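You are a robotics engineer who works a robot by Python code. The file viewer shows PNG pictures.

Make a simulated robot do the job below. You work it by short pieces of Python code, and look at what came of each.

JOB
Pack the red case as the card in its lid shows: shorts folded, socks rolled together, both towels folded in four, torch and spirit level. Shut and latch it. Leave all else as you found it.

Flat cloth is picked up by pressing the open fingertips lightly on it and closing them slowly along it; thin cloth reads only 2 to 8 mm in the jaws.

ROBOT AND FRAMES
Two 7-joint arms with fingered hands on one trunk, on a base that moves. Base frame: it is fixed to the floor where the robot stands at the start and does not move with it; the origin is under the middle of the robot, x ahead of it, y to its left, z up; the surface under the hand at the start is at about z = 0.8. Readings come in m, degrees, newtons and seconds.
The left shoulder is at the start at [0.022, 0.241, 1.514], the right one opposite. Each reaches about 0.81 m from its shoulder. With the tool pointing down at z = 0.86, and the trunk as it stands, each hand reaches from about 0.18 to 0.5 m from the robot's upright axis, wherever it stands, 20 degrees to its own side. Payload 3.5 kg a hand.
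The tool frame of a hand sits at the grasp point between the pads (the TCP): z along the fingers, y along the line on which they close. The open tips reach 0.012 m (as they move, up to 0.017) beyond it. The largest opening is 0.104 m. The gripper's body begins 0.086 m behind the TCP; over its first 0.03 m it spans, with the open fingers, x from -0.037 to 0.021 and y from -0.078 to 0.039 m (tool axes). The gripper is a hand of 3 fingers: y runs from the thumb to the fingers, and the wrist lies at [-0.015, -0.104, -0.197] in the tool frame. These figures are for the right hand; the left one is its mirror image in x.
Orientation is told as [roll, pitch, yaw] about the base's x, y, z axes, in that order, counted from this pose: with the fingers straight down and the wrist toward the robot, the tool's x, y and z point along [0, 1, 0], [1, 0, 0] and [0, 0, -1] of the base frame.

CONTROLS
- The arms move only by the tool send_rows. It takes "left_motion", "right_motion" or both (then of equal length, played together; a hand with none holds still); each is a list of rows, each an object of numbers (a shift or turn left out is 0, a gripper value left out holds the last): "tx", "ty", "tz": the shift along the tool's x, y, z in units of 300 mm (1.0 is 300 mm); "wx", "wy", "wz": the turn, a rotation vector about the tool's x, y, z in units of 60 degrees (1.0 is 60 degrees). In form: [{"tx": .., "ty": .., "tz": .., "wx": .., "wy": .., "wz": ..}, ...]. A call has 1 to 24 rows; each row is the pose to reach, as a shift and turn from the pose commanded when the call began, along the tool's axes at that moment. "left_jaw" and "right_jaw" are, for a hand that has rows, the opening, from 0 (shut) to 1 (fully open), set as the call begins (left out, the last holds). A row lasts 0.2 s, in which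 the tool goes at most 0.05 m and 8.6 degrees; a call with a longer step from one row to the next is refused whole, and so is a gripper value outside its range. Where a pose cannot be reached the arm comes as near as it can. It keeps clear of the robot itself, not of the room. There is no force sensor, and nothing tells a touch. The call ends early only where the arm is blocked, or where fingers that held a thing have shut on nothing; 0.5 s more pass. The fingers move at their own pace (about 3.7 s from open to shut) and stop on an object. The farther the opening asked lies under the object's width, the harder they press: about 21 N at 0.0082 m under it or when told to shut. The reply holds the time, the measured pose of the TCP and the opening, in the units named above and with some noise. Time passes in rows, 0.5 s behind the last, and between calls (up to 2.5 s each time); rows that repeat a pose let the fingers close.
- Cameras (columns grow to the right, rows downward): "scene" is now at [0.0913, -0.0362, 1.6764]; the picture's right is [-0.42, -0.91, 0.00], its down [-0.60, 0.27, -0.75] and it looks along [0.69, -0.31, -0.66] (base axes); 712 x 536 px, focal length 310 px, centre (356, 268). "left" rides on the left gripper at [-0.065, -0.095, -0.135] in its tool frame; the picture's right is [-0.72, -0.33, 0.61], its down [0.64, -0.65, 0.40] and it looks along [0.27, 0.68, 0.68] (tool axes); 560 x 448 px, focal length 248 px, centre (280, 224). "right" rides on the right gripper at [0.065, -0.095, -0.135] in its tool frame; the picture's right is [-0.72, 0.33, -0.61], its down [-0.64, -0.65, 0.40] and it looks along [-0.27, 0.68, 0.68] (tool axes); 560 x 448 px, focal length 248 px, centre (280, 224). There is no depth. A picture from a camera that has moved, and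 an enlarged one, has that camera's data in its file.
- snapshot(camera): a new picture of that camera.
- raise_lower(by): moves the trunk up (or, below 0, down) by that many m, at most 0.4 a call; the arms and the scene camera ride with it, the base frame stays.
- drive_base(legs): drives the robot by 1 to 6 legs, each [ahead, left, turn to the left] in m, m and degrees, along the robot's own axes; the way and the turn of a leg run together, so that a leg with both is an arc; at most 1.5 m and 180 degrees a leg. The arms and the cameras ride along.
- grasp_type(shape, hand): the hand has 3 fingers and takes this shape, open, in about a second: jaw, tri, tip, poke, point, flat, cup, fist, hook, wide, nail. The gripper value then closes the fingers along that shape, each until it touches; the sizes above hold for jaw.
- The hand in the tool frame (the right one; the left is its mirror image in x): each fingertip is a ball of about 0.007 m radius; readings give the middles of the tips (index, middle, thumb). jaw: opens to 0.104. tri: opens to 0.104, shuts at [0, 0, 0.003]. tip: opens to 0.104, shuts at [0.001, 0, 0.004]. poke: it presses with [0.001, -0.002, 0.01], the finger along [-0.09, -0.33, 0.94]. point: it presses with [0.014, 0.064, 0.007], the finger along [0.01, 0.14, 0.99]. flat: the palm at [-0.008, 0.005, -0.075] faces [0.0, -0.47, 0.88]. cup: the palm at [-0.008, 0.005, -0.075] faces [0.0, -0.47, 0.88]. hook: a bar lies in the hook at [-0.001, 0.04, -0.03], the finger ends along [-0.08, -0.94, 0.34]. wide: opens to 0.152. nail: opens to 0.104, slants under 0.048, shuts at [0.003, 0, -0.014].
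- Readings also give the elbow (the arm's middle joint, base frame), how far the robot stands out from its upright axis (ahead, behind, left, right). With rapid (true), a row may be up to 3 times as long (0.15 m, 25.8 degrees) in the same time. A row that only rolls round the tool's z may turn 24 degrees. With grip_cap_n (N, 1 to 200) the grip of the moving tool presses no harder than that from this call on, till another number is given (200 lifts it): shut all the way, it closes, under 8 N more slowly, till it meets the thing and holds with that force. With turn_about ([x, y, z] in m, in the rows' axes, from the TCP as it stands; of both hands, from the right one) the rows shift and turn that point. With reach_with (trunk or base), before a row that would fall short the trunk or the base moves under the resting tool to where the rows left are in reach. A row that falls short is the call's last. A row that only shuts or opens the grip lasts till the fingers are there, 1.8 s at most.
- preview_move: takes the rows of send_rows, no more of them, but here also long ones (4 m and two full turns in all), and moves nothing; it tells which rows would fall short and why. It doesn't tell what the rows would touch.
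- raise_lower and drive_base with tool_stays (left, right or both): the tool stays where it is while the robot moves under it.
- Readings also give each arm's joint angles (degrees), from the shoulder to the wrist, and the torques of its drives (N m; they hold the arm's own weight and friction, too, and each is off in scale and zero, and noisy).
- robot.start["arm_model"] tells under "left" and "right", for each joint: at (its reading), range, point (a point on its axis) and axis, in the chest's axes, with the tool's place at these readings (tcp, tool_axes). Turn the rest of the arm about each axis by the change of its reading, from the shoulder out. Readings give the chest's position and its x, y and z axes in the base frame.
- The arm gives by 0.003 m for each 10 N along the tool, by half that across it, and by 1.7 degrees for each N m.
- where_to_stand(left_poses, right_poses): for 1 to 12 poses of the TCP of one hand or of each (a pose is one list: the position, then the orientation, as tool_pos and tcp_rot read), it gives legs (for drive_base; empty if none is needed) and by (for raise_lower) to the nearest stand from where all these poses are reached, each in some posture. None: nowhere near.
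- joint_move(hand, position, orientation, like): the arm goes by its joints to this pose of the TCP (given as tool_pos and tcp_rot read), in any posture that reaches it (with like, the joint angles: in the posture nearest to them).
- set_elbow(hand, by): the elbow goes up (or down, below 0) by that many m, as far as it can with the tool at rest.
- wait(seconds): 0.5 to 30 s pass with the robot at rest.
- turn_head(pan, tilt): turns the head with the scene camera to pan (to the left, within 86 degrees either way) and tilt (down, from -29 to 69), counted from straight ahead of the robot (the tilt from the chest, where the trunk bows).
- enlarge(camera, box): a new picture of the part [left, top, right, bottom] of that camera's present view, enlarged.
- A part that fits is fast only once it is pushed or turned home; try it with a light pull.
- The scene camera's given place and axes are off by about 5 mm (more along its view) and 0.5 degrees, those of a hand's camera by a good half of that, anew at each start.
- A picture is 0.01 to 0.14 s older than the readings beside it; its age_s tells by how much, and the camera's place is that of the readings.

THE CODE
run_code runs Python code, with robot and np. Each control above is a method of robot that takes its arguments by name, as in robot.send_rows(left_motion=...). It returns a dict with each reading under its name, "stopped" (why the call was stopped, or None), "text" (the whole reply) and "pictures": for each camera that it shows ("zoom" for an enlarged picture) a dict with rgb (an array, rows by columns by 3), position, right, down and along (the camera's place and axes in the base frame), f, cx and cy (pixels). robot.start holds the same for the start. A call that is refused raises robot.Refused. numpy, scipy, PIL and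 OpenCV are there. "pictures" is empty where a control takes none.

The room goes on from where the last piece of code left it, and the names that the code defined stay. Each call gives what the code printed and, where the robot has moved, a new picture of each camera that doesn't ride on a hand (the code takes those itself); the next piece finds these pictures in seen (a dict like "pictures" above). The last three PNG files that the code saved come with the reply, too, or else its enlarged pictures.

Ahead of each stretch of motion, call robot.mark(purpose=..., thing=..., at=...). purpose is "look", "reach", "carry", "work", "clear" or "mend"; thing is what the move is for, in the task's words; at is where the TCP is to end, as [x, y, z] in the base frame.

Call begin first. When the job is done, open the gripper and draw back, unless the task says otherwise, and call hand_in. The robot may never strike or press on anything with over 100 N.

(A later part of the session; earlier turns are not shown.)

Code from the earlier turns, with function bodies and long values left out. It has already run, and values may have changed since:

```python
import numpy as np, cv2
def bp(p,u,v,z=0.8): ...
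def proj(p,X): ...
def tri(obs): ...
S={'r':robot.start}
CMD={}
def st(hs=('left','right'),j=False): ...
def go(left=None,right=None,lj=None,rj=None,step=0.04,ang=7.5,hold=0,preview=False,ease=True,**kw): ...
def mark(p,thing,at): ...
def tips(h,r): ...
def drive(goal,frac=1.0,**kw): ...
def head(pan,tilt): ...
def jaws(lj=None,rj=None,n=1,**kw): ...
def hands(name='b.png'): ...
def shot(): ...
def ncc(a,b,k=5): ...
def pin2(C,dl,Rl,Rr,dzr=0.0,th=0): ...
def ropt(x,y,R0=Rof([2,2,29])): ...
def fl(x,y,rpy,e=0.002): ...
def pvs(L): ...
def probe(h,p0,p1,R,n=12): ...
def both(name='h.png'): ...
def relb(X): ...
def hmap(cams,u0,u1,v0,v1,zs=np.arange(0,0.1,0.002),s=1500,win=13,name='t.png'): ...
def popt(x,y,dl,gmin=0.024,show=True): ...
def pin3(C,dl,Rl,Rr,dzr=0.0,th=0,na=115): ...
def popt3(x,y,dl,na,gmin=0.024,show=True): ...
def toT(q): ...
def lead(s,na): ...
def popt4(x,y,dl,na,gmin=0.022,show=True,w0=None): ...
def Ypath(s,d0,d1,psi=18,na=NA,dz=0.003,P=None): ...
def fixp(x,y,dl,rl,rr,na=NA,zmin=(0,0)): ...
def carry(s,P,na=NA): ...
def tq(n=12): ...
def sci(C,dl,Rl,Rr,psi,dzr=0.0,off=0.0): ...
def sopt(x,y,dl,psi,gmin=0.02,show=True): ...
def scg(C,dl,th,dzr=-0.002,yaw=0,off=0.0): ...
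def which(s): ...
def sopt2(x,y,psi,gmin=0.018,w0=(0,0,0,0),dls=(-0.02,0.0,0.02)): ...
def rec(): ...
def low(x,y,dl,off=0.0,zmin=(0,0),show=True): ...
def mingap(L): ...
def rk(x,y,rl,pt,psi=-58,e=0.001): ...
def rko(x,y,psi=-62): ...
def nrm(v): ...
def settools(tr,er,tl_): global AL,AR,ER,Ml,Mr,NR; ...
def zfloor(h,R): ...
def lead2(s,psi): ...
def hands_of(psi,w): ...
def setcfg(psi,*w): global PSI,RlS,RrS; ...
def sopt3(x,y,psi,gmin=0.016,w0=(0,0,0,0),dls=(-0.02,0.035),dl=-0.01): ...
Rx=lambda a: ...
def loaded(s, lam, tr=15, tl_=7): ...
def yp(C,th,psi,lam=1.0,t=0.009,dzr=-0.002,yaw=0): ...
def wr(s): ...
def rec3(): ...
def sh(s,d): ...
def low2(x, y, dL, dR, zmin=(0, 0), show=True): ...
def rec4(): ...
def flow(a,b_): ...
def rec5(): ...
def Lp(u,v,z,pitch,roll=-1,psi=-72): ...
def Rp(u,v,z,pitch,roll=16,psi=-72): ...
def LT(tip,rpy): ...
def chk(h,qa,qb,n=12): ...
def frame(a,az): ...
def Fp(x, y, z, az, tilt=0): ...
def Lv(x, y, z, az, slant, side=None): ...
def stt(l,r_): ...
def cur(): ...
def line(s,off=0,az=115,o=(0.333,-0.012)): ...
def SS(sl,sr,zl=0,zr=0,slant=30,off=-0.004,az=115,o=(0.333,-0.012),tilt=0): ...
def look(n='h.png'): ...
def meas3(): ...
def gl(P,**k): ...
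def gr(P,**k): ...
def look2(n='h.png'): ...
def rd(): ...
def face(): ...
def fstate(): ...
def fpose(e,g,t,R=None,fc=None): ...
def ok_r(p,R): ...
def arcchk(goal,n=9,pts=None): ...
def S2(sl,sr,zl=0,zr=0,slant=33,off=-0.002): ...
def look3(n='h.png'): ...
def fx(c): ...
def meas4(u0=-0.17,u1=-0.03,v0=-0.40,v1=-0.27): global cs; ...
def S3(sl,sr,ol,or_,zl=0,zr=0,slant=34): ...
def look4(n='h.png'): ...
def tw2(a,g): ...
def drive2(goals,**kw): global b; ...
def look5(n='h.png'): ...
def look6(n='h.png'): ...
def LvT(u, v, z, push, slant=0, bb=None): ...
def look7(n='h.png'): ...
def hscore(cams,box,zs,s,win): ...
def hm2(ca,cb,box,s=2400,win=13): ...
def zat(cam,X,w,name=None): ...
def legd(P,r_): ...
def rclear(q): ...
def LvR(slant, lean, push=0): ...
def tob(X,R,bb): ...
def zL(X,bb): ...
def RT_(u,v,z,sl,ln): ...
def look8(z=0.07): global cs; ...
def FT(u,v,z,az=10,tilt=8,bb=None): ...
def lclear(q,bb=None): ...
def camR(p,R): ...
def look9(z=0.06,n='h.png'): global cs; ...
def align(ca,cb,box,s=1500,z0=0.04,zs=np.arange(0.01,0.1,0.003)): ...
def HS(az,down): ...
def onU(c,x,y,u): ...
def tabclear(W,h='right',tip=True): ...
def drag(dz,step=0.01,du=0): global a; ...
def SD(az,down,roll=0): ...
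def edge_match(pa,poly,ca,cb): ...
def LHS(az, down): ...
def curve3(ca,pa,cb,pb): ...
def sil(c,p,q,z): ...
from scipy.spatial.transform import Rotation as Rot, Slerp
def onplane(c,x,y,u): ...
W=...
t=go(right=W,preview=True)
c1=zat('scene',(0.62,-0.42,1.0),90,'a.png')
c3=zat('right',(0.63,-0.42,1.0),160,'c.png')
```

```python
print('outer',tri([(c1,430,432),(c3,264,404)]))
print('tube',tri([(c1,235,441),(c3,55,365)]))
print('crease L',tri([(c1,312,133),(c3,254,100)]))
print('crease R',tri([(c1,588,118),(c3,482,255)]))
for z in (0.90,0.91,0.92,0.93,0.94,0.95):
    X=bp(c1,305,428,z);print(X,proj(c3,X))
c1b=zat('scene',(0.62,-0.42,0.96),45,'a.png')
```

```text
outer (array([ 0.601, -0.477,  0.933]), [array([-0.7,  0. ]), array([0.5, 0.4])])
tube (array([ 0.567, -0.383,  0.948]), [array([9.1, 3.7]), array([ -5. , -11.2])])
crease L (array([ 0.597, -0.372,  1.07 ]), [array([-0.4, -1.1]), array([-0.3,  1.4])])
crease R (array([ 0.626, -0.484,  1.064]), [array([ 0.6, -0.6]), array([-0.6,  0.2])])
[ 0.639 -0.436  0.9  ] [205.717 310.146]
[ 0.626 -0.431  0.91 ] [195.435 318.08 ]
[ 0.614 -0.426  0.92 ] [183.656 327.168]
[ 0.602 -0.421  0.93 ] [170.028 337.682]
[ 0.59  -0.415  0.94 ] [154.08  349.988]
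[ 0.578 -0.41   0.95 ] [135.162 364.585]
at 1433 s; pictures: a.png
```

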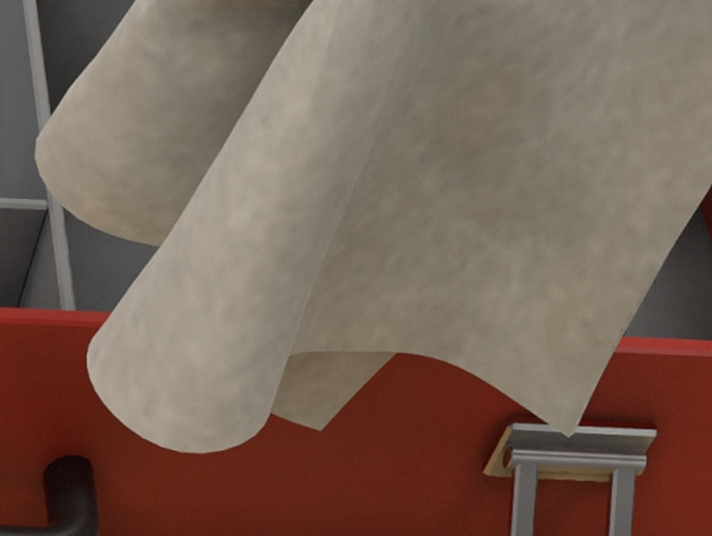

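```python
W=[(np.array([0.55,-0.34,1.06]),[0,-12,38]),(np.array([0.49,-0.25,1.03]),[0,-3,72]),(np.array([0.465,-0.21,0.985]),[0,3,88])]
t=go(right=W,preview=True);print(t);assert 'every row' in t
mark('mend','white towel',(0.465,-0.21,0.825))
go(right=W,step=0.022,ang=5)
go(right=[(np.array([0.465,-0.21,0.905]),[0,3,88])],step=0.012)
st(('right',),j=True)
c1=zat('scene',(0.465,-0.21,0.85),85,'a.png')
c3=zat('right',(0.465,-0.21,0.85),200,'c.png')
```

```text
every row is in reach
right T [ 0.465 -0.21   0.905] rpy [-0.1  2.9 87.7] err mm [ 0.2  0.1 -0.2] w 0.0
   q [95.8, 46.9, -107.6, 105.2, 92.2, -38.8, -14.0] tq [15.05, 0.44, 7.85, 1.08, 0.13, 0.34, 0.05] elbow [ 0.396 -0.558  1.194]
t 1439.2 base [-0.021 -0.241 19.1  ] chest z 1.2105
at 1439 s; pictures: scene, a.png, c.png
```

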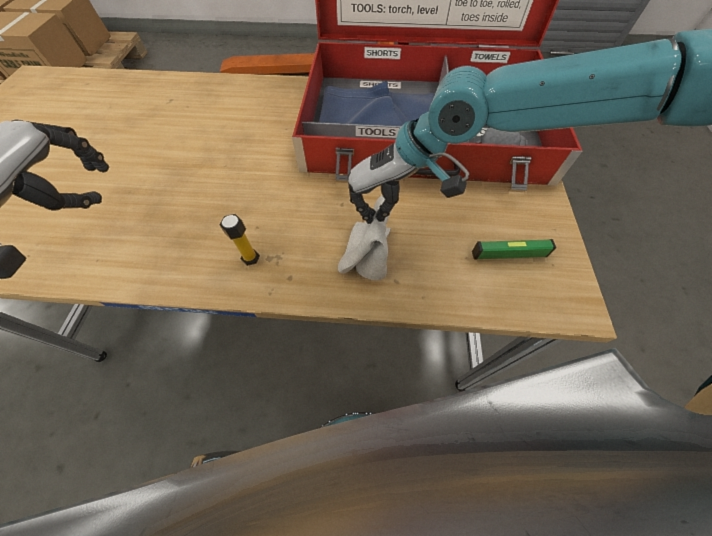

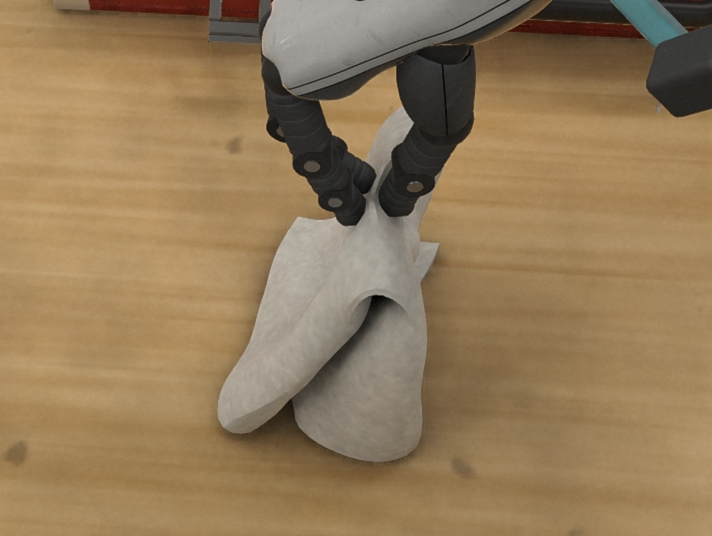

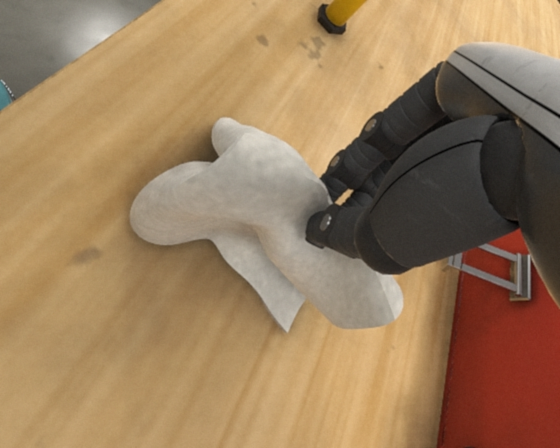

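```python
go(right=[(np.array([0.468,-0.203,0.865]),[0,3,88]),(np.array([0.47,-0.20,0.835]),[0,0,88])],step=0.009)
st(('right',))
c1=zat('scene',(0.465,-0.21,0.83),85,'a.png')
c3=zat('right',(0.465,-0.21,0.82),220,'c.png')
```

```text
right T [ 0.471 -0.2    0.837] rpy [-0.2  0.3 87.8] err mm [ 0.7 -0.   1.7] w 0.0
t 1441.5 base [-0.021 -0.241 19.1  ] chest z 1.2106
at 1442 s; pictures: scene, a.png, c.png
```

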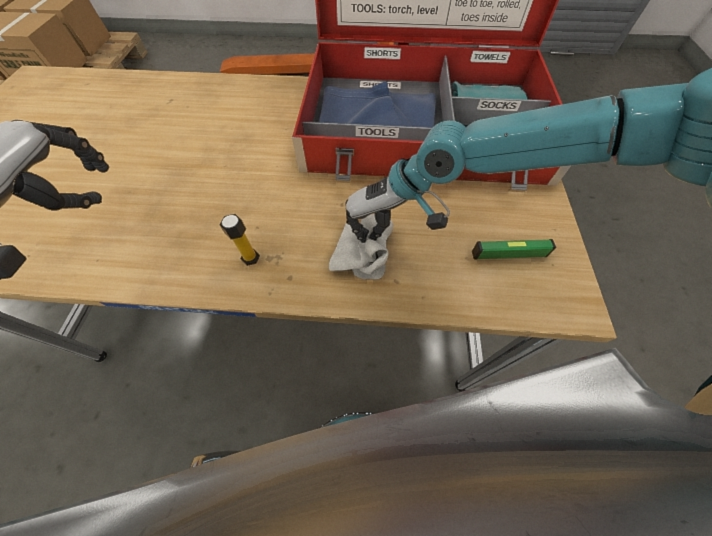

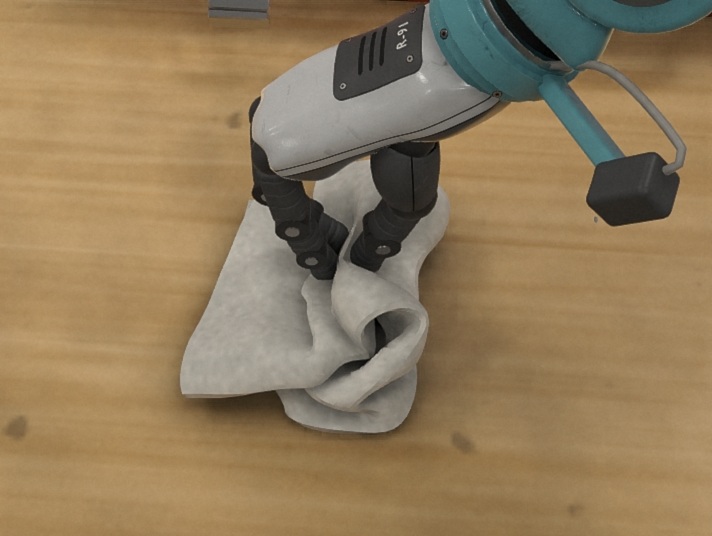

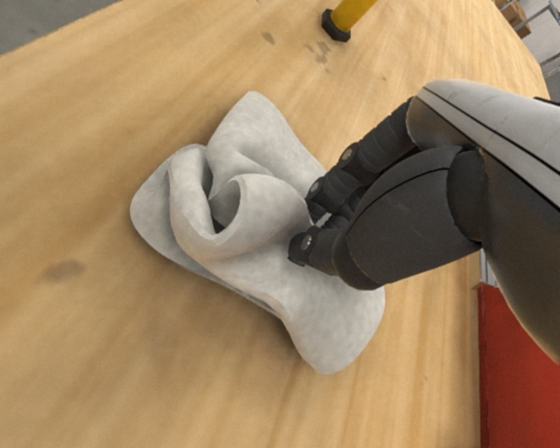

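```python
mark('clear','white towel',(0.45,-0.34,0.93))
jaws(rj=0.034,n=1)
W=[(np.array([0.47,-0.205,0.885]),[0,0,85]),(np.array([0.50,-0.28,0.93]),[0,-8,45]),(np.array([0.56,-0.34,0.95]),[0,-15,10])]
go(right=W,step=0.03,ang=7)
stand2=(-0.13,-0.22,12)
drive(stand2)
head(-12,55)
st(j=True)
c1=zat('scene',(0.465,-0.20,0.82),70,'a.png')
c3=zat('right',(0.465,-0.21,0.82),150,'c.png')
```

```text
left T [0.317 0.126 1.04 ] rpy [  0.1 -29.7  -8.6] err mm [0. 0. 0.] w 0.0271
right T [ 0.43  -0.391  0.95 ] rpy [  0.3 -15.    2.7] err mm [0. 0. 0.] w 0.0332
t 1448.4 base [-0.136 -0.213 12.   ] chest z 1.211
left T [0.317 0.126 1.04 ] rpy [  0.1 -29.7  -8.6] err mm [ 0.1 -0.  -0.1] w 0.0271
   q [51.4, 73.7, -50.1, 131.0, 30.9, -41.6, 52.8] tq [7.23, 5.86, 5.51, 1.15, -0.37, 0.53, 0.04] elbow [-0.097  0.329  1.145]
right T [ 0.43  -0.391  0.949] rpy [  0.3 -14.9   2.7] err mm [-0.  -0.1 -0.3] w 0.0332
   q [81.2, 66.3, -92.1, 125.5, 22.2, -68.1, 85.5] tq [11.83, 2.47, 7.43, 1.56, -0.45, 0.06, 0.02] elbow [ 0.171 -0.667  1.167]
t 1449.4 base [-0.136 -0.213 12.   ] chest z 1.211
at 1449 s; pictures: scene, a.png, c.png
```

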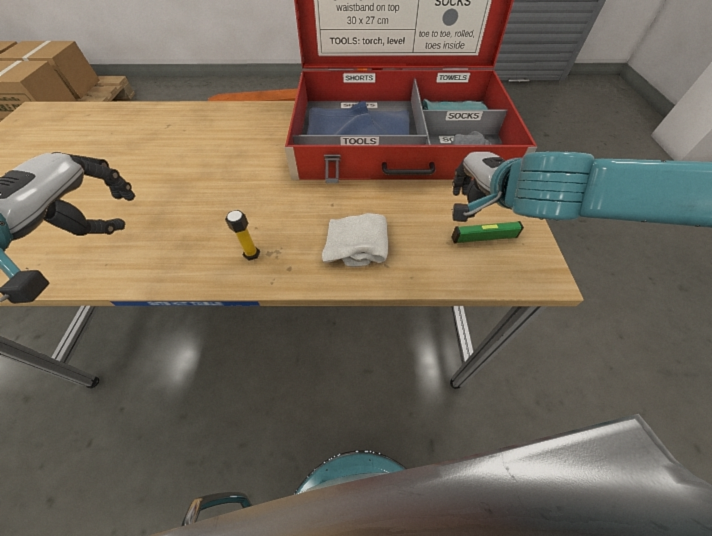

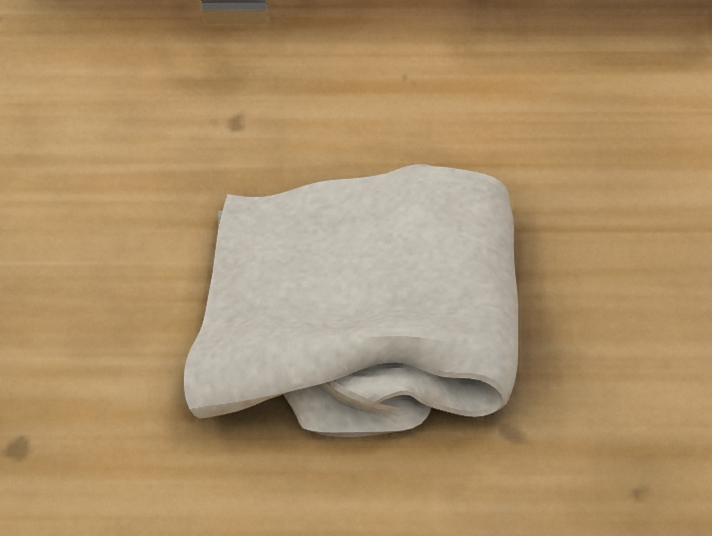

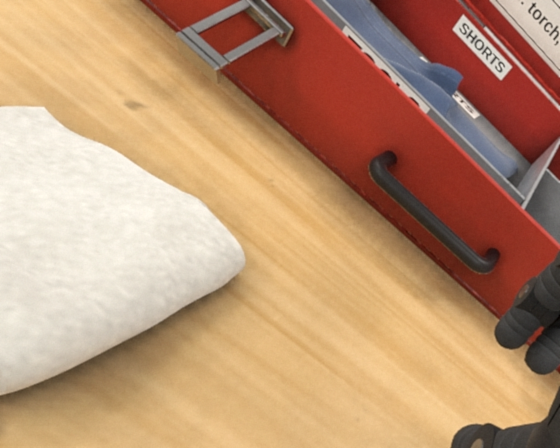

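```python
print(tri([(c1,228,195),(c3,45,107)]))
for p,z in [((219,212),0.805),((208,300),0.812),((185,385),0.82),((195,415),0.812),((515,300),0.82),((300,420),0.808),((430,415),0.808),((420,165),0.83)]:
    print(p,np.round(bp(c1,*p,z),4).tolist())
c3=zat('right',(0.455,-0.17,0.82),130,'c.png')
hm=hmap([c1,c3],0.37,0.55,-0.28,-0.09,zs=np.arange(0.80,0.86,0.002),name='b.png')
```

```text
(array([ 0.523, -0.138,  0.808]), [array([-0.1, -1.7]), array([-1.1,  1. ])])
(219, 212) [0.5142, -0.134, 0.805]
(208, 300) [0.4551, -0.1332, 0.812]
(185, 385) [0.4024, -0.1277, 0.82]
(195, 415) [0.3928, -0.1318, 0.812]
(515, 300) [0.4493, -0.2666, 0.82]
(300, 420) [0.3935, -0.1753, 0.808]
(430, 415) [0.3965, -0.2295, 0.808]
(420, 165) [0.5201, -0.2263, 0.83]
at 1449 s; pictures: c.png, b.png
```

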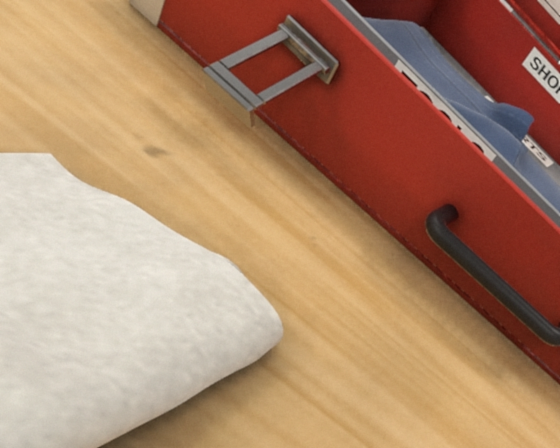

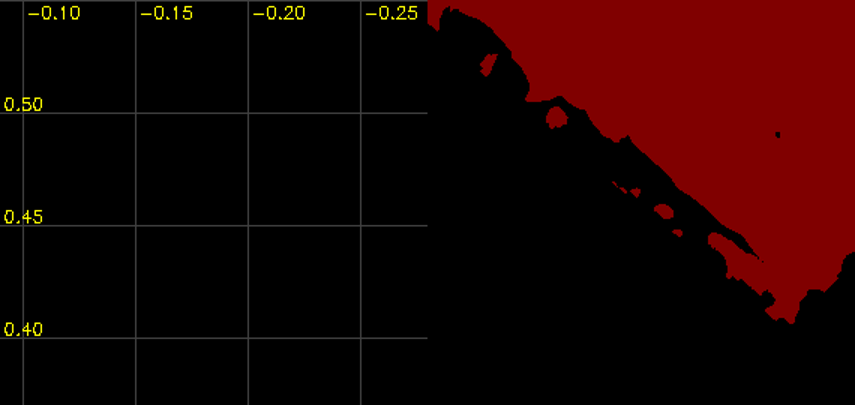

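```python
mark('mend','white towel corner',(0.494,-0.152,0.815))
WL=[(np.array([0.40,-0.02,1.02]),[0,-20,-10]),(np.array([0.455,-0.125,0.93]),[0,-8,-7])]
t=go(left=WL,preview=True);print(t);assert 'every row' in t
go(left=WL,lj=0.031,step=0.04)
drive((-0.10,-0.215,5))
st(j=True)
c1=zat('scene',(0.48,-0.18,0.82),70,'a.png')
c2=zat('left',(0.50,-0.16,0.81),130,'b.png')
```

```text
every row is in reach
left T [ 0.497 -0.196  0.93 ] rpy [  0.1  -7.9 -13.9] err mm [0. 0. 0.] w 0.0315
right T [ 0.441 -0.457  0.949] rpy [  0.3 -15.   -4. ] err mm [0. 0. 0.] w 0.0332
t 1453.1 base [-0.098 -0.219  5.1  ] chest z 1.211
left T [ 0.497 -0.196  0.93 ] rpy [  0.1  -7.9 -13.9] err mm [0. 0. 0.] w 0.0315
   q [68.6, 8.7, -68.0, 81.2, 26.7, -69.0, 47.8] tq [13.4, -2.13, 4.87, 2.65, -0.38, 0.57, -0.01] elbow [0.209 0.073 1.074]
right T [ 0.441 -0.457  0.949] rpy [  0.3 -15.   -4. ] err mm [0. 0. 0.] w 0.0332
   q [81.2, 66.3, -92.1, 125.5, 22.2, -68.1, 85.5] tq [11.6, 1.87, 7.62, 1.62, -0.47, 0.04, 0.02] elbow [ 0.152 -0.7    1.167]
t 1453.1 base [-0.098 -0.219  5.1  ] chest z 1.211
at 1453 s; pictures: scene, a.png, b.png
```

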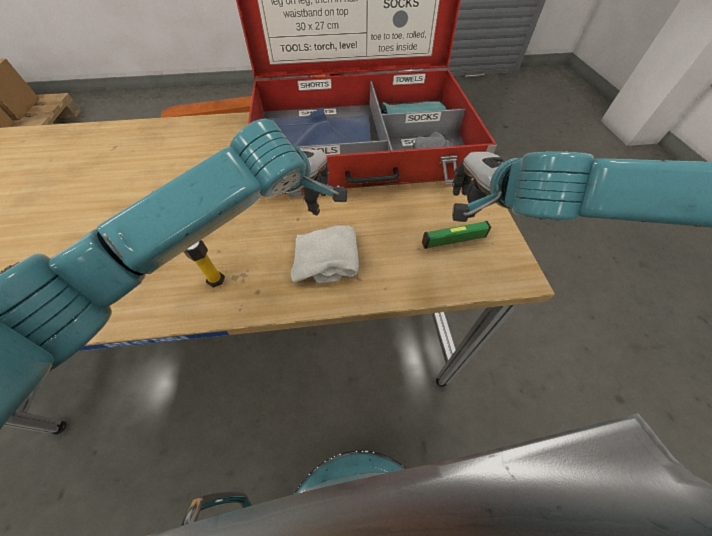

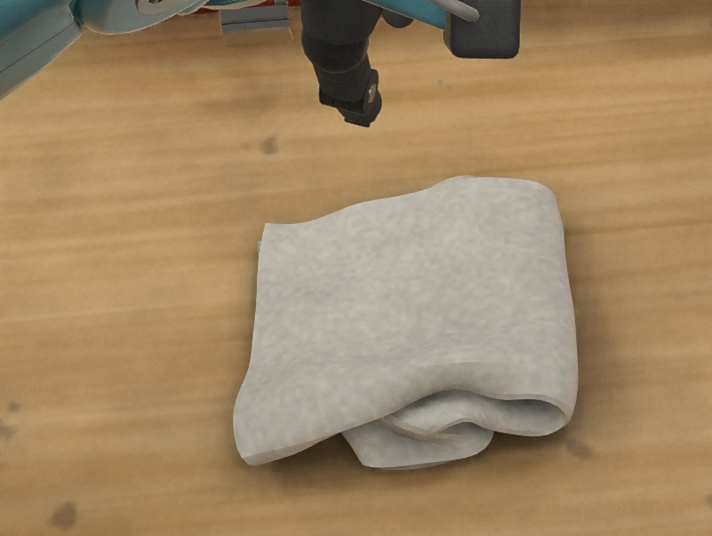

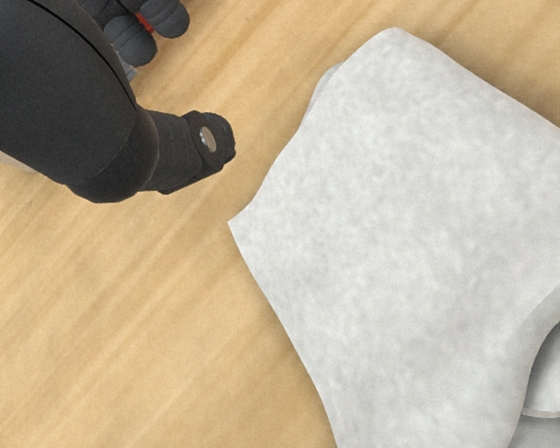

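```python
C,e=tri([(c1,266,223),(c2,227,222)]);print(np.round(C,4).tolist(),e)
print(np.round(bp(c1,258,242,0.805),4).tolist(),np.round(bp(c1,300,224,0.81),4).tolist(),np.round(bp(c1,255,320,0.81),4).tolist())
P0=np.array([C[0]-0.030,C[1]-0.015,0.8152]);O=[0,0,0]
print(P0)
t=go(left=[(P0+[0,0,0.03],O),(P0,O)],preview=True);print(t);assert 'every row' in t
go(left=[(P0+[0,-0.01,0.06],[0,-3,-4]),(P0+[0,0,0.018],O)],step=0.025)
go(left=[(P0,O)],step=0.007)
st(('left',))
jaws(lj=0.0,n=1,grip_cap_n=20)
st(('left',))
c1=zat('scene',(0.48,-0.17,0.82),60,'a.png')
c2=zat('left',(0.49,-0.155,0.81),130,'b.png')
```

```text
[0.5215, -0.1379, 0.8094] [array([-0.3, -0.3]), array([0.4, 0. ])]
[0.5144, -0.1338, 0.805] [0.5185, -0.1532, 0.81] [0.4664, -0.1336, 0.81]
[ 0.492 -0.153  0.815]
every row is in reach
left T [ 0.492 -0.155  0.819] rpy [-0.1  0.   0.1] err mm [ 0.8 -2.1  3.7] w 0.0319
t 1456.3 base [-0.098 -0.219  5.1  ] chest z 1.2111
left T [ 0.492 -0.154  0.819] rpy [-0.1  0.   0.1] err mm [ 0.5 -1.6  3.9] w 0.0
t 1458.6 base [-0.098 -0.219  5.1  ] chest z 1.211
at 1459 s; pictures: scene, a.png, b.png
```

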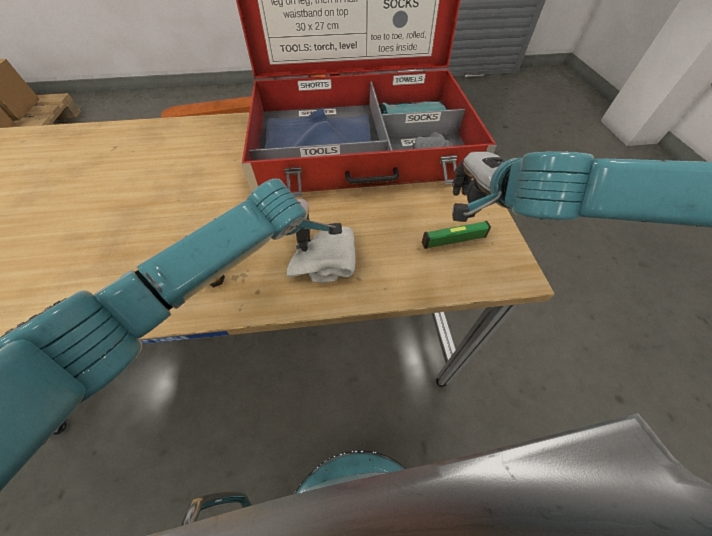

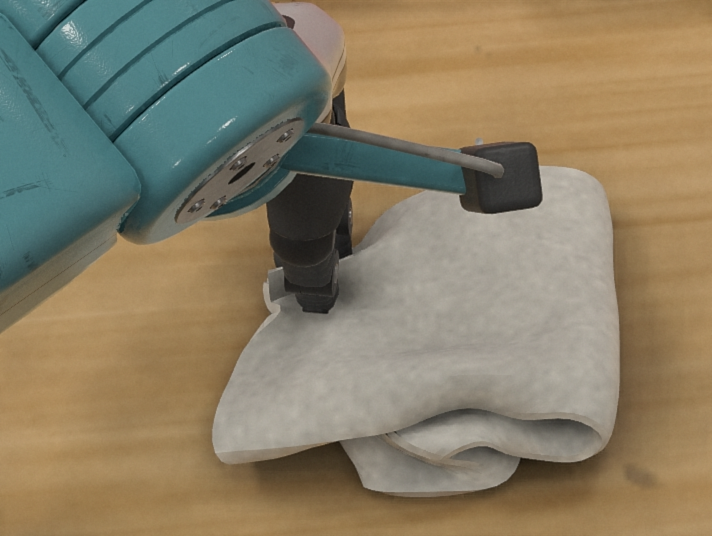

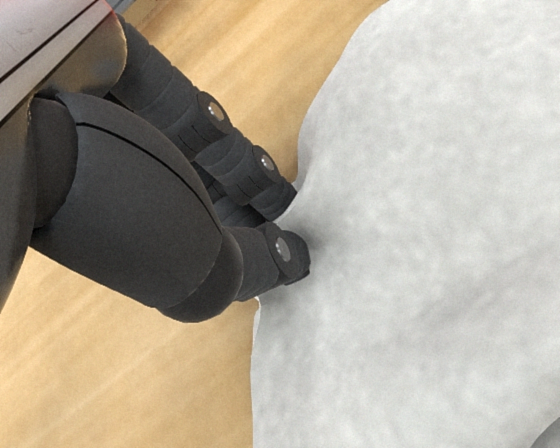

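```python
mark('mend','white towel',(0.50,-0.11,0.93))
go(left=[(P0+[0,0.003,0.04],[0,-3,0]),(np.array([0.505,-0.11,0.93]),[0,-10,0])],step=0.018)
st(('left',))
c1=zat('scene',(0.48,-0.17,0.85),80,'a.png')
c2=zat('left',(0.49,-0.14,0.87),200,'b.png')
c3=zat('right',(0.48,-0.16,0.86),120,'c.png')
```

```text
left T [ 0.505 -0.111  0.93 ] rpy [-0.  -9.7  0. ] err mm [-0.1 -1.3  0. ] w 0.0
t 1460.5 base [-0.098 -0.219  5.1  ] chest z 1.2114
at 1461 s; pictures: scene, a.png, b.png, c.png
```

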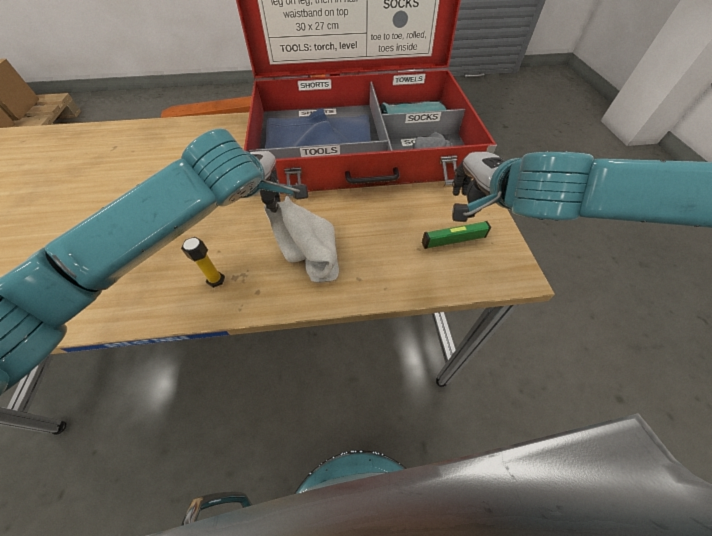

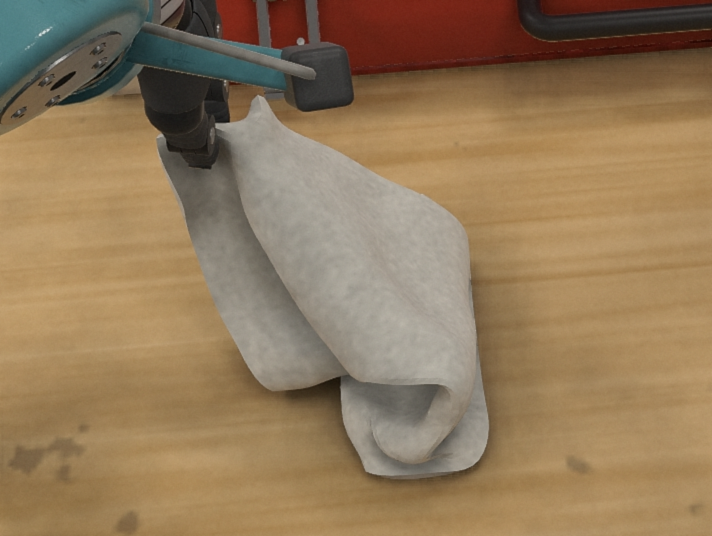

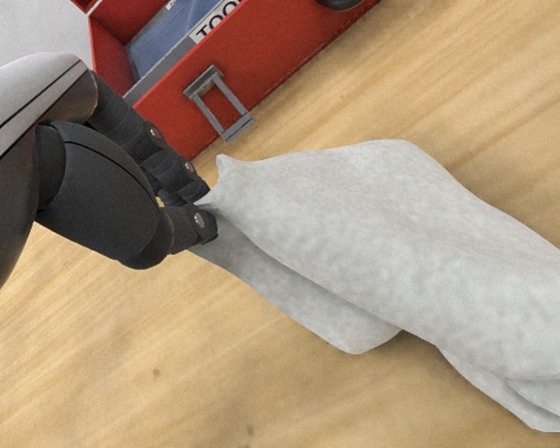

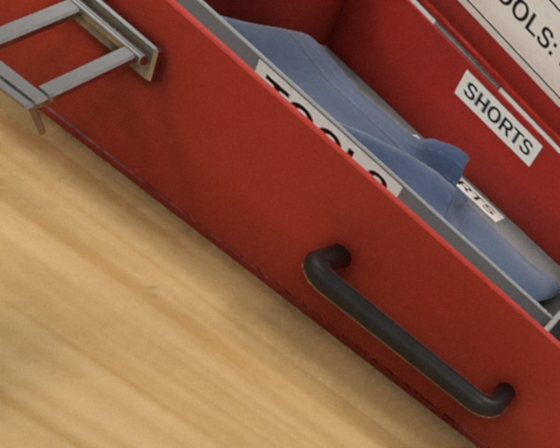

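```python
go(left=[(np.array([0.52,-0.10,0.99]),[0,-12,0]),(np.array([0.535,-0.085,1.03]),[0,-15,0])],step=0.018)
st(('left',))
c1=zat('scene',(0.48,-0.15,0.88),100,'a.png')
c2=zat('left',(0.49,-0.14,0.87),200,'b.png')
```

```text
left T [ 0.535 -0.086  1.031] rpy [ -0.1 -15.    0. ] err mm [ 0.3 -0.7  0.6] w 0.0
t 1463.7 base [-0.098 -0.219  5.1  ] chest z 1.2106
at 1464 s; pictures: scene, a.png, b.png
```

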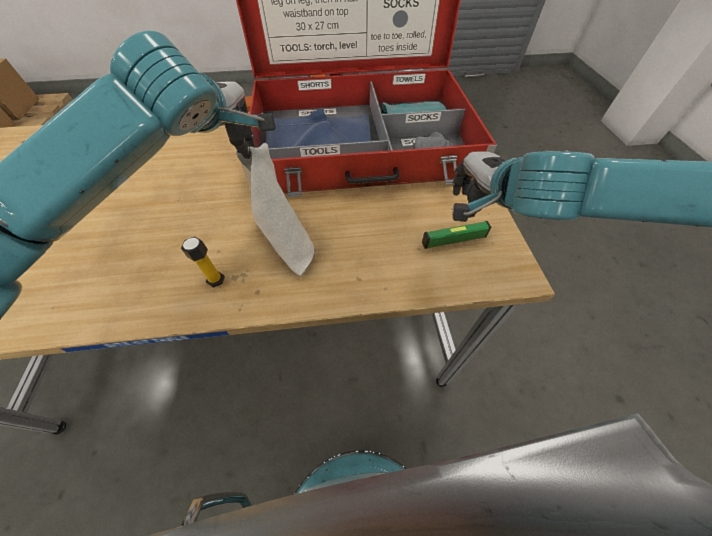

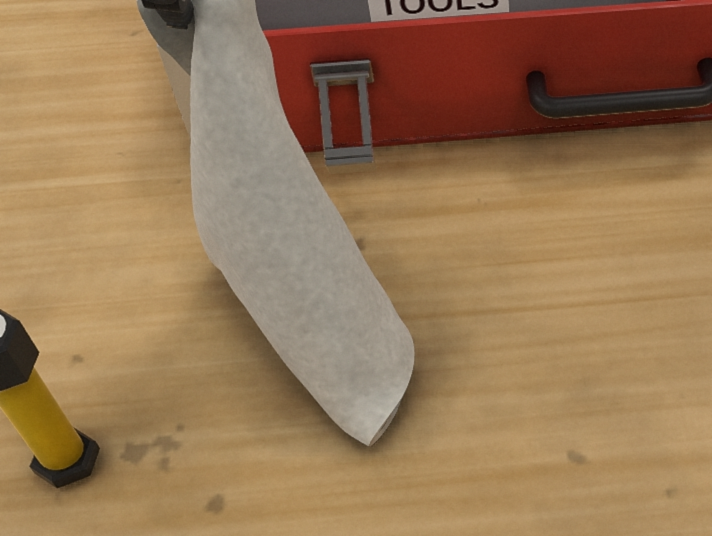

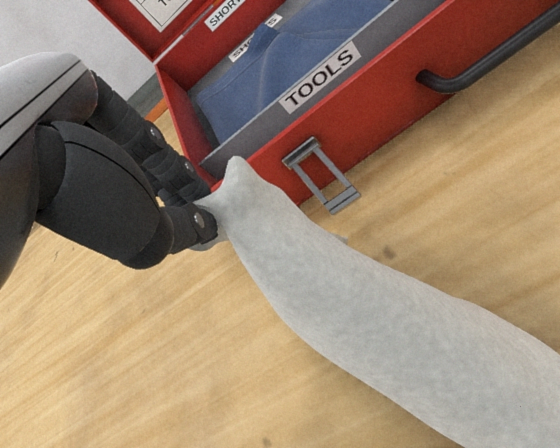

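```python
print(HS(70,25), LHS(70,25))
def RHS(az,down):
    a=np.radians(az);d=np.radians(down)
    z=np.array([np.cos(a)*np.cos(d),np.sin(a)*np.cos(d),-np.sin(d)])
    y=np.array([np.sin(a),-np.cos(a),0.0])
    return np.c_[np.cross(y,z),y,z]
print(RHS(70,25))
WL=[(np.array([0.52,-0.11,1.11]),[0,-25,-25]),(np.array([0.50,-0.15,1.15]),[0,-35,-75])]
WR=[(np.array([0.44,-0.41,0.98]),Slerp([0,1],Rot.from_matrix([CMD['right'][1],RHS(70,22)]))(0.5).as_matrix()),(np.array([0.45,-0.34,0.99]),RHS(70,22))]
t=go(left=WL,right=WR,preview=True);print(t)
```

```text
[[ 0.145  0.94   0.31 ]
 [ 0.397 -0.342  0.852]
 [ 0.906  0.    -0.423]] [[-0.145 -0.94   0.31 ]
 [-0.397  0.342  0.852]
 [-0.906  0.    -0.423]]
[[ 0.145  0.94   0.31 ]
 [ 0.397 -0.342  0.852]
 [ 0.906  0.    -0.423]]
every row is in reach
at 1466 s; pictures: scene
```

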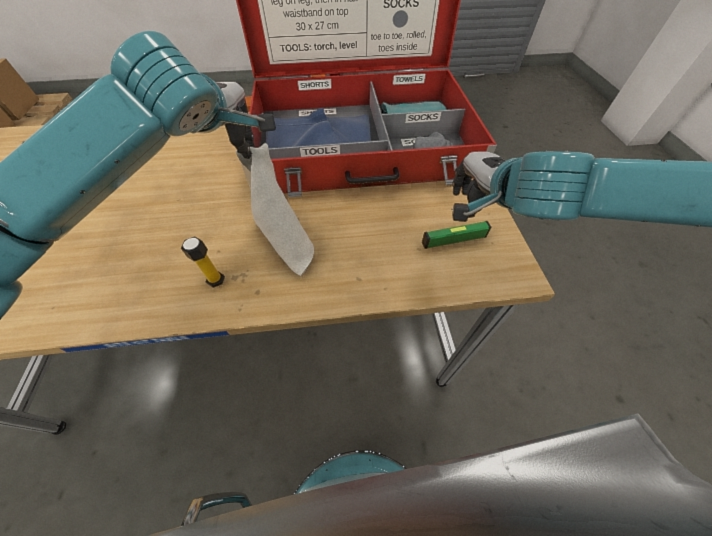

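```python
mark('mend','white towel corner',(0.45,-0.34,0.99))
go(left=WL,right=WR,rj=0.05,step=0.025,ang=5.5)
st(j=True)
c1=zat('scene',(0.50,-0.16,0.98),140,'a.png')
c3=zat('right',(0.50,-0.17,0.97),150,'c.png')
```

```text
left T [ 0.5   -0.152  1.15 ] rpy [ -0.1 -35.1 -75. ] err mm [ 0.4 -1.9  0.4] w 0.0
   q [79.9, 17.6, -42.1, 63.5, 106.1, -66.7, -48.8] tq [15.33, 0.05, 4.16, 2.83, 0.78, 0.51, 0.0] elbow [0.221 0.128 1.141]
right T [ 0.45  -0.34   0.989] rpy [ 68.1   0.2 -19.9] err mm [ 0.5 -0.1 -0.6] w 0.0485
   q [52.0, 65.3, -69.6, 119.6, -6.6, -27.8, 153.5] tq [10.33, 7.06, 7.85, 3.04, -0.29, 0.14, -0.04] elbow [ 0.124 -0.701  1.108]
t 1469.7 base [-0.098 -0.219  5.1  ] chest z 1.2101
at 1470 s; pictures: scene, a.png, c.png
```

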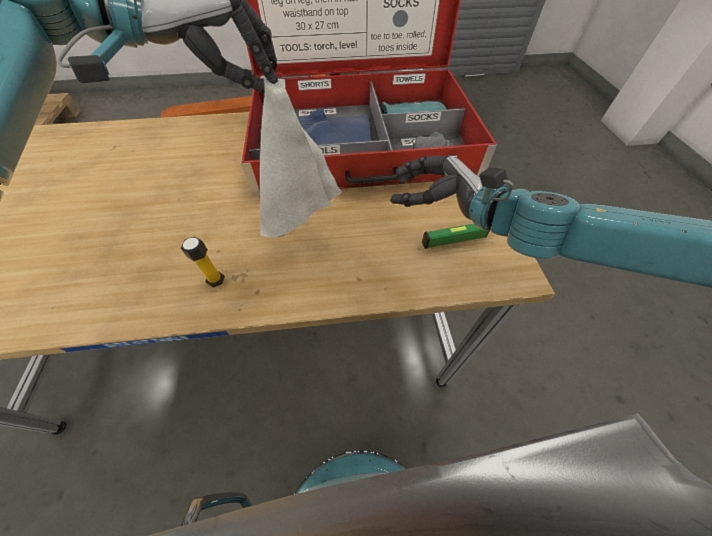

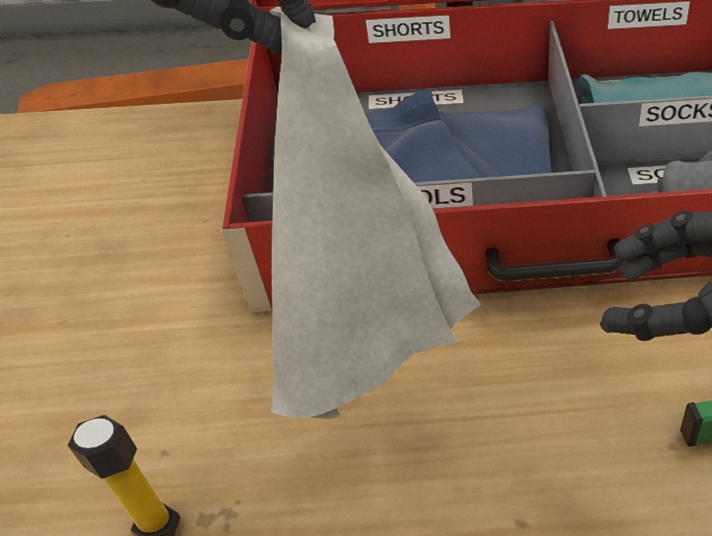

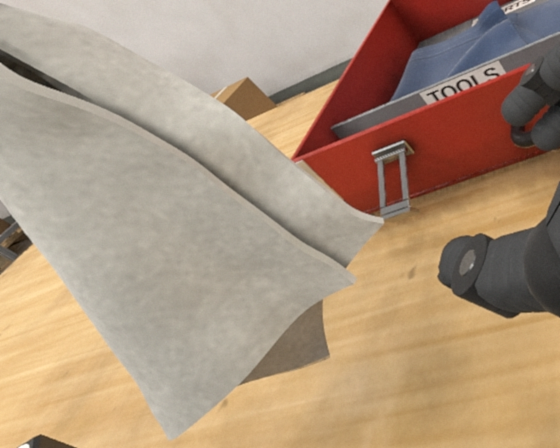

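```python
c1=zat('scene',(0.50,-0.18,0.95),100,'a.png')
c3=zat('right',(0.50,-0.19,0.95),120,'c.png')
c2=zat('left',(0.50,-0.16,1.05),200,'b.png')
```

```text
at 1473 s; pictures: a.png, c.png, b.png
```

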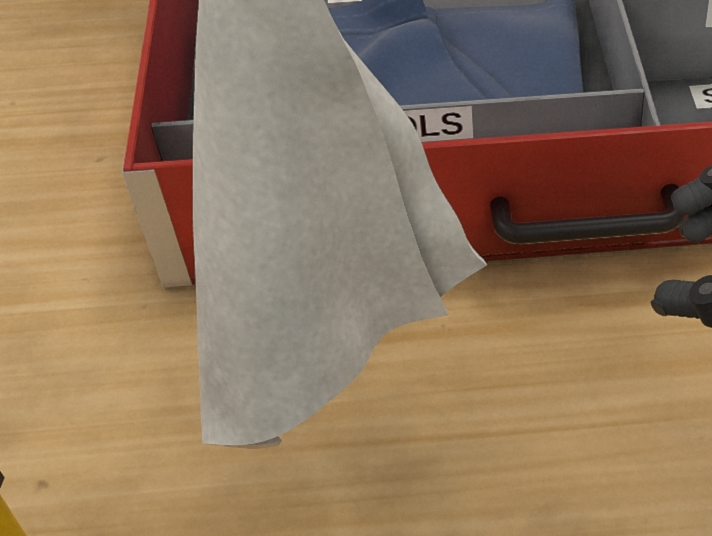

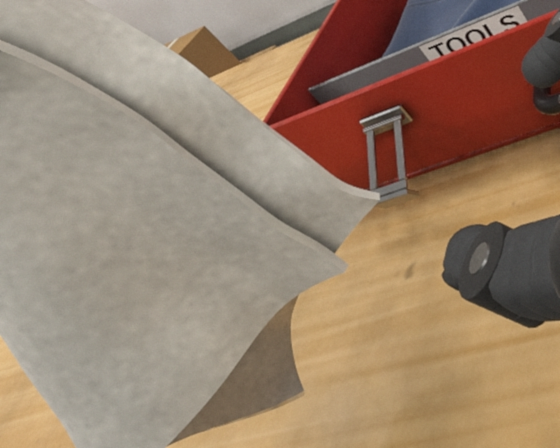

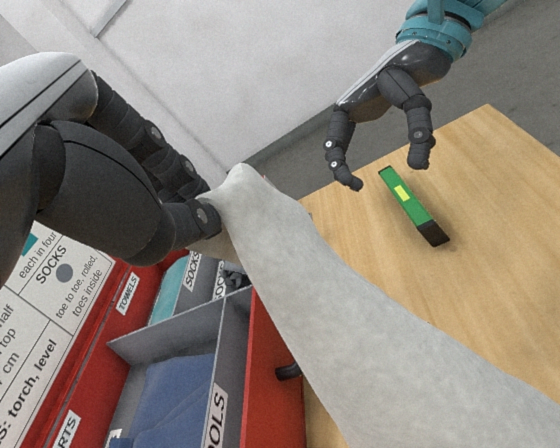

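```python
np.set_printoptions(precision=4,suppress=True,linewidth=160)
print('near',tri([(c1,447,315),(c3,347,266)]))
print('far',tri([(c1,486,265),(c3,379,199)]))
print('hem near');curve3(c1,[(436,290),(420,245),(400,190),(385,140)],c3,[(347,266),(320,248),(260,210),(200,165),(130,118),(60,78),(0,45)])
print('low near');curve3(c1,[(420,320),(390,330),(370,360),(330,402)],c3,[(347,266),(320,282),(290,298),(260,335),(215,395),(170,443)])
print('hem far');curve3(c1,[(470,245),(450,207),(432,170),(415,128),(385,88)],c3,[(379,199),(350,185),(310,158),(265,122),(210,82),(170,50),(80,5)])
print('low far');curve3(c1,[(465,280),(443,295)],c3,[(379,199),(355,228),(336,252)])
```

```text
near (array([ 0.4792, -0.2238,  0.9343]), [array([-0.2, -1.1]), array([0.4, 1.3])])
far (array([ 0.4956, -0.2465,  0.9508]), [array([0. , 0.5]), array([-0.2, -0.5])])
hem near
(436, 290) [ 0.4808 -0.2193  0.9497] [317. 246.] 0.3
(420, 245) [ 0.4806 -0.2135  0.9796] [257. 208.] 0.4
(400, 190) [ 0.4831 -0.2069  1.0109] [188. 157.] 0.2
(385, 140) [ 0.4821 -0.2029  1.0388] [118. 111.] 0.2
low near
(420, 320) [ 0.481  -0.2093  0.9298] [328. 277.] 0.0
(390, 330) [ 0.4721 -0.1934  0.9328] [288. 301.] 0.2
(370, 360) [ 0.4503 -0.1826  0.9339] [244. 357.] 0.0
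(330, 402) [ 0.4249 -0.162   0.9325] [175. 438.] 0.0
hem far
(470, 245) [ 0.4967 -0.2388  0.964 ] [346. 182.] 0.0
(450, 207) [ 0.5    -0.2301  0.986 ] [298. 148.] 0.2
(432, 170) [ 0.504  -0.2227  1.0054] [256. 115.] 0.2
(415, 128) [ 0.5057 -0.2165  1.0279] [205.  78.] 0.2
(385, 88) [ 0.5132 -0.2045  1.0447] [159.  45.] 0.4
low far
(465, 280) [ 0.4915 -0.2349  0.9457] [361. 221.] 0.0
(443, 295) [ 0.4873 -0.2227  0.9403] [343. 243.] 0.0
at 1473 s; pictures: none, as the robot has not moved
```

```python
print(robot.start['arm_model']['right']['range'])
RR=RHS(57,14)
W=[(np.array([0.478,-0.29,0.972]),RHS(62,17)),(np.array([0.487,-0.255,0.963]),RR),(np.array([0.488,-0.209,0.961]),RR)]
t=go(right=W,preview=True);print(t);assert 'every row' in t
mark('mend','white towel corner',(0.488,-0.209,0.961))
go(right=W[:2],rj=0.052,step=0.025,ang=5)
st(('right',),j=True)
c1=zat('scene',(0.49,-0.225,0.96),65,'a.png')
c3=zat('right',(0.49,-0.225,0.96),110,'c.png')
```

```text
[[-66.0, 170.0], [-23.0, 147.0], [-147.0, 147.0], [2.0, 144.0], [-164.0, 164.0], [-115.0, 115.0], [-172.0, 172.0]]
every row is in reach
right T [ 0.4869 -0.2549  0.9627] rpy [ 76.    0.  -33.2] err mm [-0.1  0.1 -0.3] w 0.0512
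   q [34.9, 35.5, -53.8, 109.3, -24.0, -44.4, 150.5] tq [11.51, 2.14, 6.22, 5.7, -0.36, 0.22, -0.07] elbow [ 0.1366 -0.593   0.987 ]
t 1474.9 base [-0.0981 -0.2195  5.1   ] chest z 1.2107
at 1475 s; pictures: scene, a.png, c.png
```

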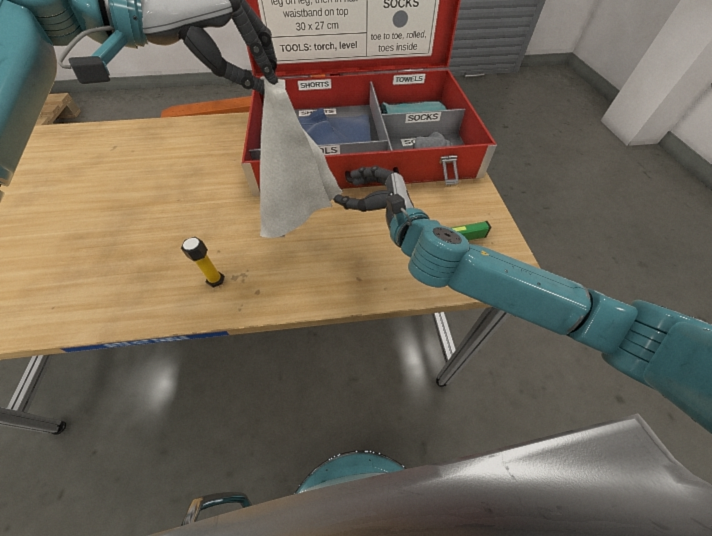

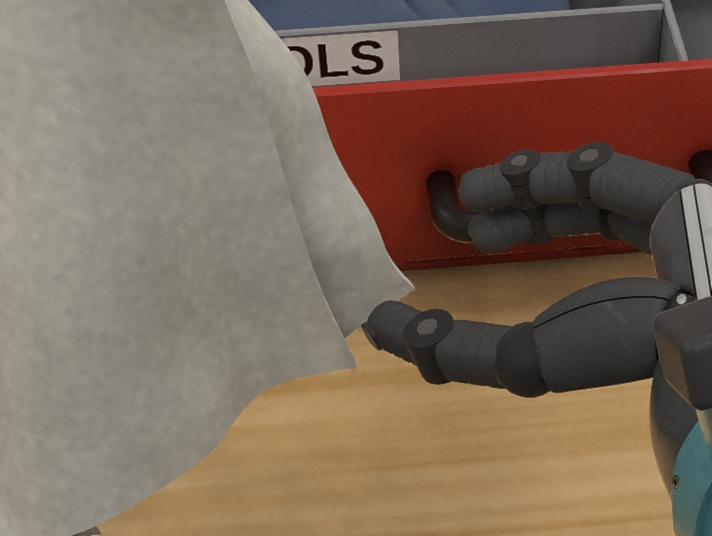

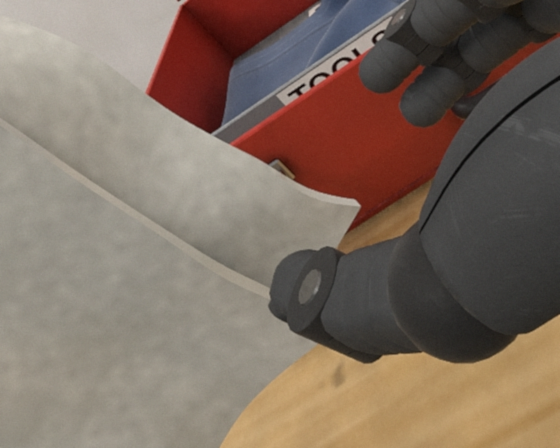

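```python
print('far',tri([(c1,415,290),(c3,360,206)]))
print('index',tri([(c1,479,190),(c3,384,70)]))
print('middle',tri([(c1,488,233),(c3,424,103)]))
print('thumb',tri([(c1,388,325),(c3,298,280)]))
print(tips('right',S['r']))
print('hem near');curve3(c1,[(335,322),(315,280),(295,225),(278,165)],c3,[(272,295),(200,255),(130,212),(60,163),(0,120)])
print('hem far');curve3(c1,[(400,267),(380,238),(355,200),(330,150)],c3,[(360,206),(320,196),(280,175),(230,145),(170,112),(100,60)])
```

```text
far (array([ 0.4908, -0.2445,  0.9499]), [array([ 0.3, -1.9]), array([0.7, 2.2])])
index (array([ 0.5164, -0.2691,  0.9683]), [array([-0.,  0.]), array([ 0., -0.])])
middle (array([ 0.5155, -0.2723,  0.9511]), [array([ 0.8, -1.5]), array([0.1, 1.9])])
thumb (array([ 0.4598, -0.2337,  0.9643]), [array([ 0.1, -4.1]), array([2.2, 5.5])])
[[ 0.5171 -0.2686  0.9682]
 [ 0.5152 -0.2728  0.9508]
 [ 0.46   -0.234   0.9617]]
hem near
(335, 322) [ 0.4755 -0.2166  0.9524] [272. 295.] 5.4
(315, 280) [ 0.4788 -0.2114  0.967 ] [221. 267.] 0.0
(295, 225) [ 0.4795 -0.207   0.989 ] [146. 222.] 0.2
(278, 165) [ 0.4802 -0.204   1.0114] [ 67. 168.] 0.1
hem far
(400, 267) [ 0.4891 -0.2397  0.961 ] [323. 197.] 0.0
(380, 238) [ 0.4933 -0.2338  0.9701] [284. 177.] 0.2
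(355, 200) [ 0.5006 -0.2267  0.9803] [240. 151.] 0.2
(330, 150) [ 0.5025 -0.2201  0.9989] [175. 115.] 0.0
at 1475 s; pictures: none, as the robot has not moved
```

```python
go(right=[(np.array([0.486,-0.208,0.961]),RR)],step=0.012)
go(right=[(np.array([0.484,-0.206,0.961]),RR)],rj=0.0,step=0.0005,hold=4,grip_cap_n=20,ease=False)
st(('right',))
c1=zat('scene',(0.485,-0.21,0.96),65,'a.png')
c3=zat('right',(0.485,-0.21,0.96),110,'c.png')
```

```text
right T [ 0.4847 -0.2061  0.9607] rpy [ 76.    0.1 -33.1] err mm [ 0.7 -0.1 -0.3] w 0.0
t 1480.8 base [-0.0981 -0.2195  5.1   ] chest z 1.2111
at 1481 s; pictures: scene, a.png, c.png
```

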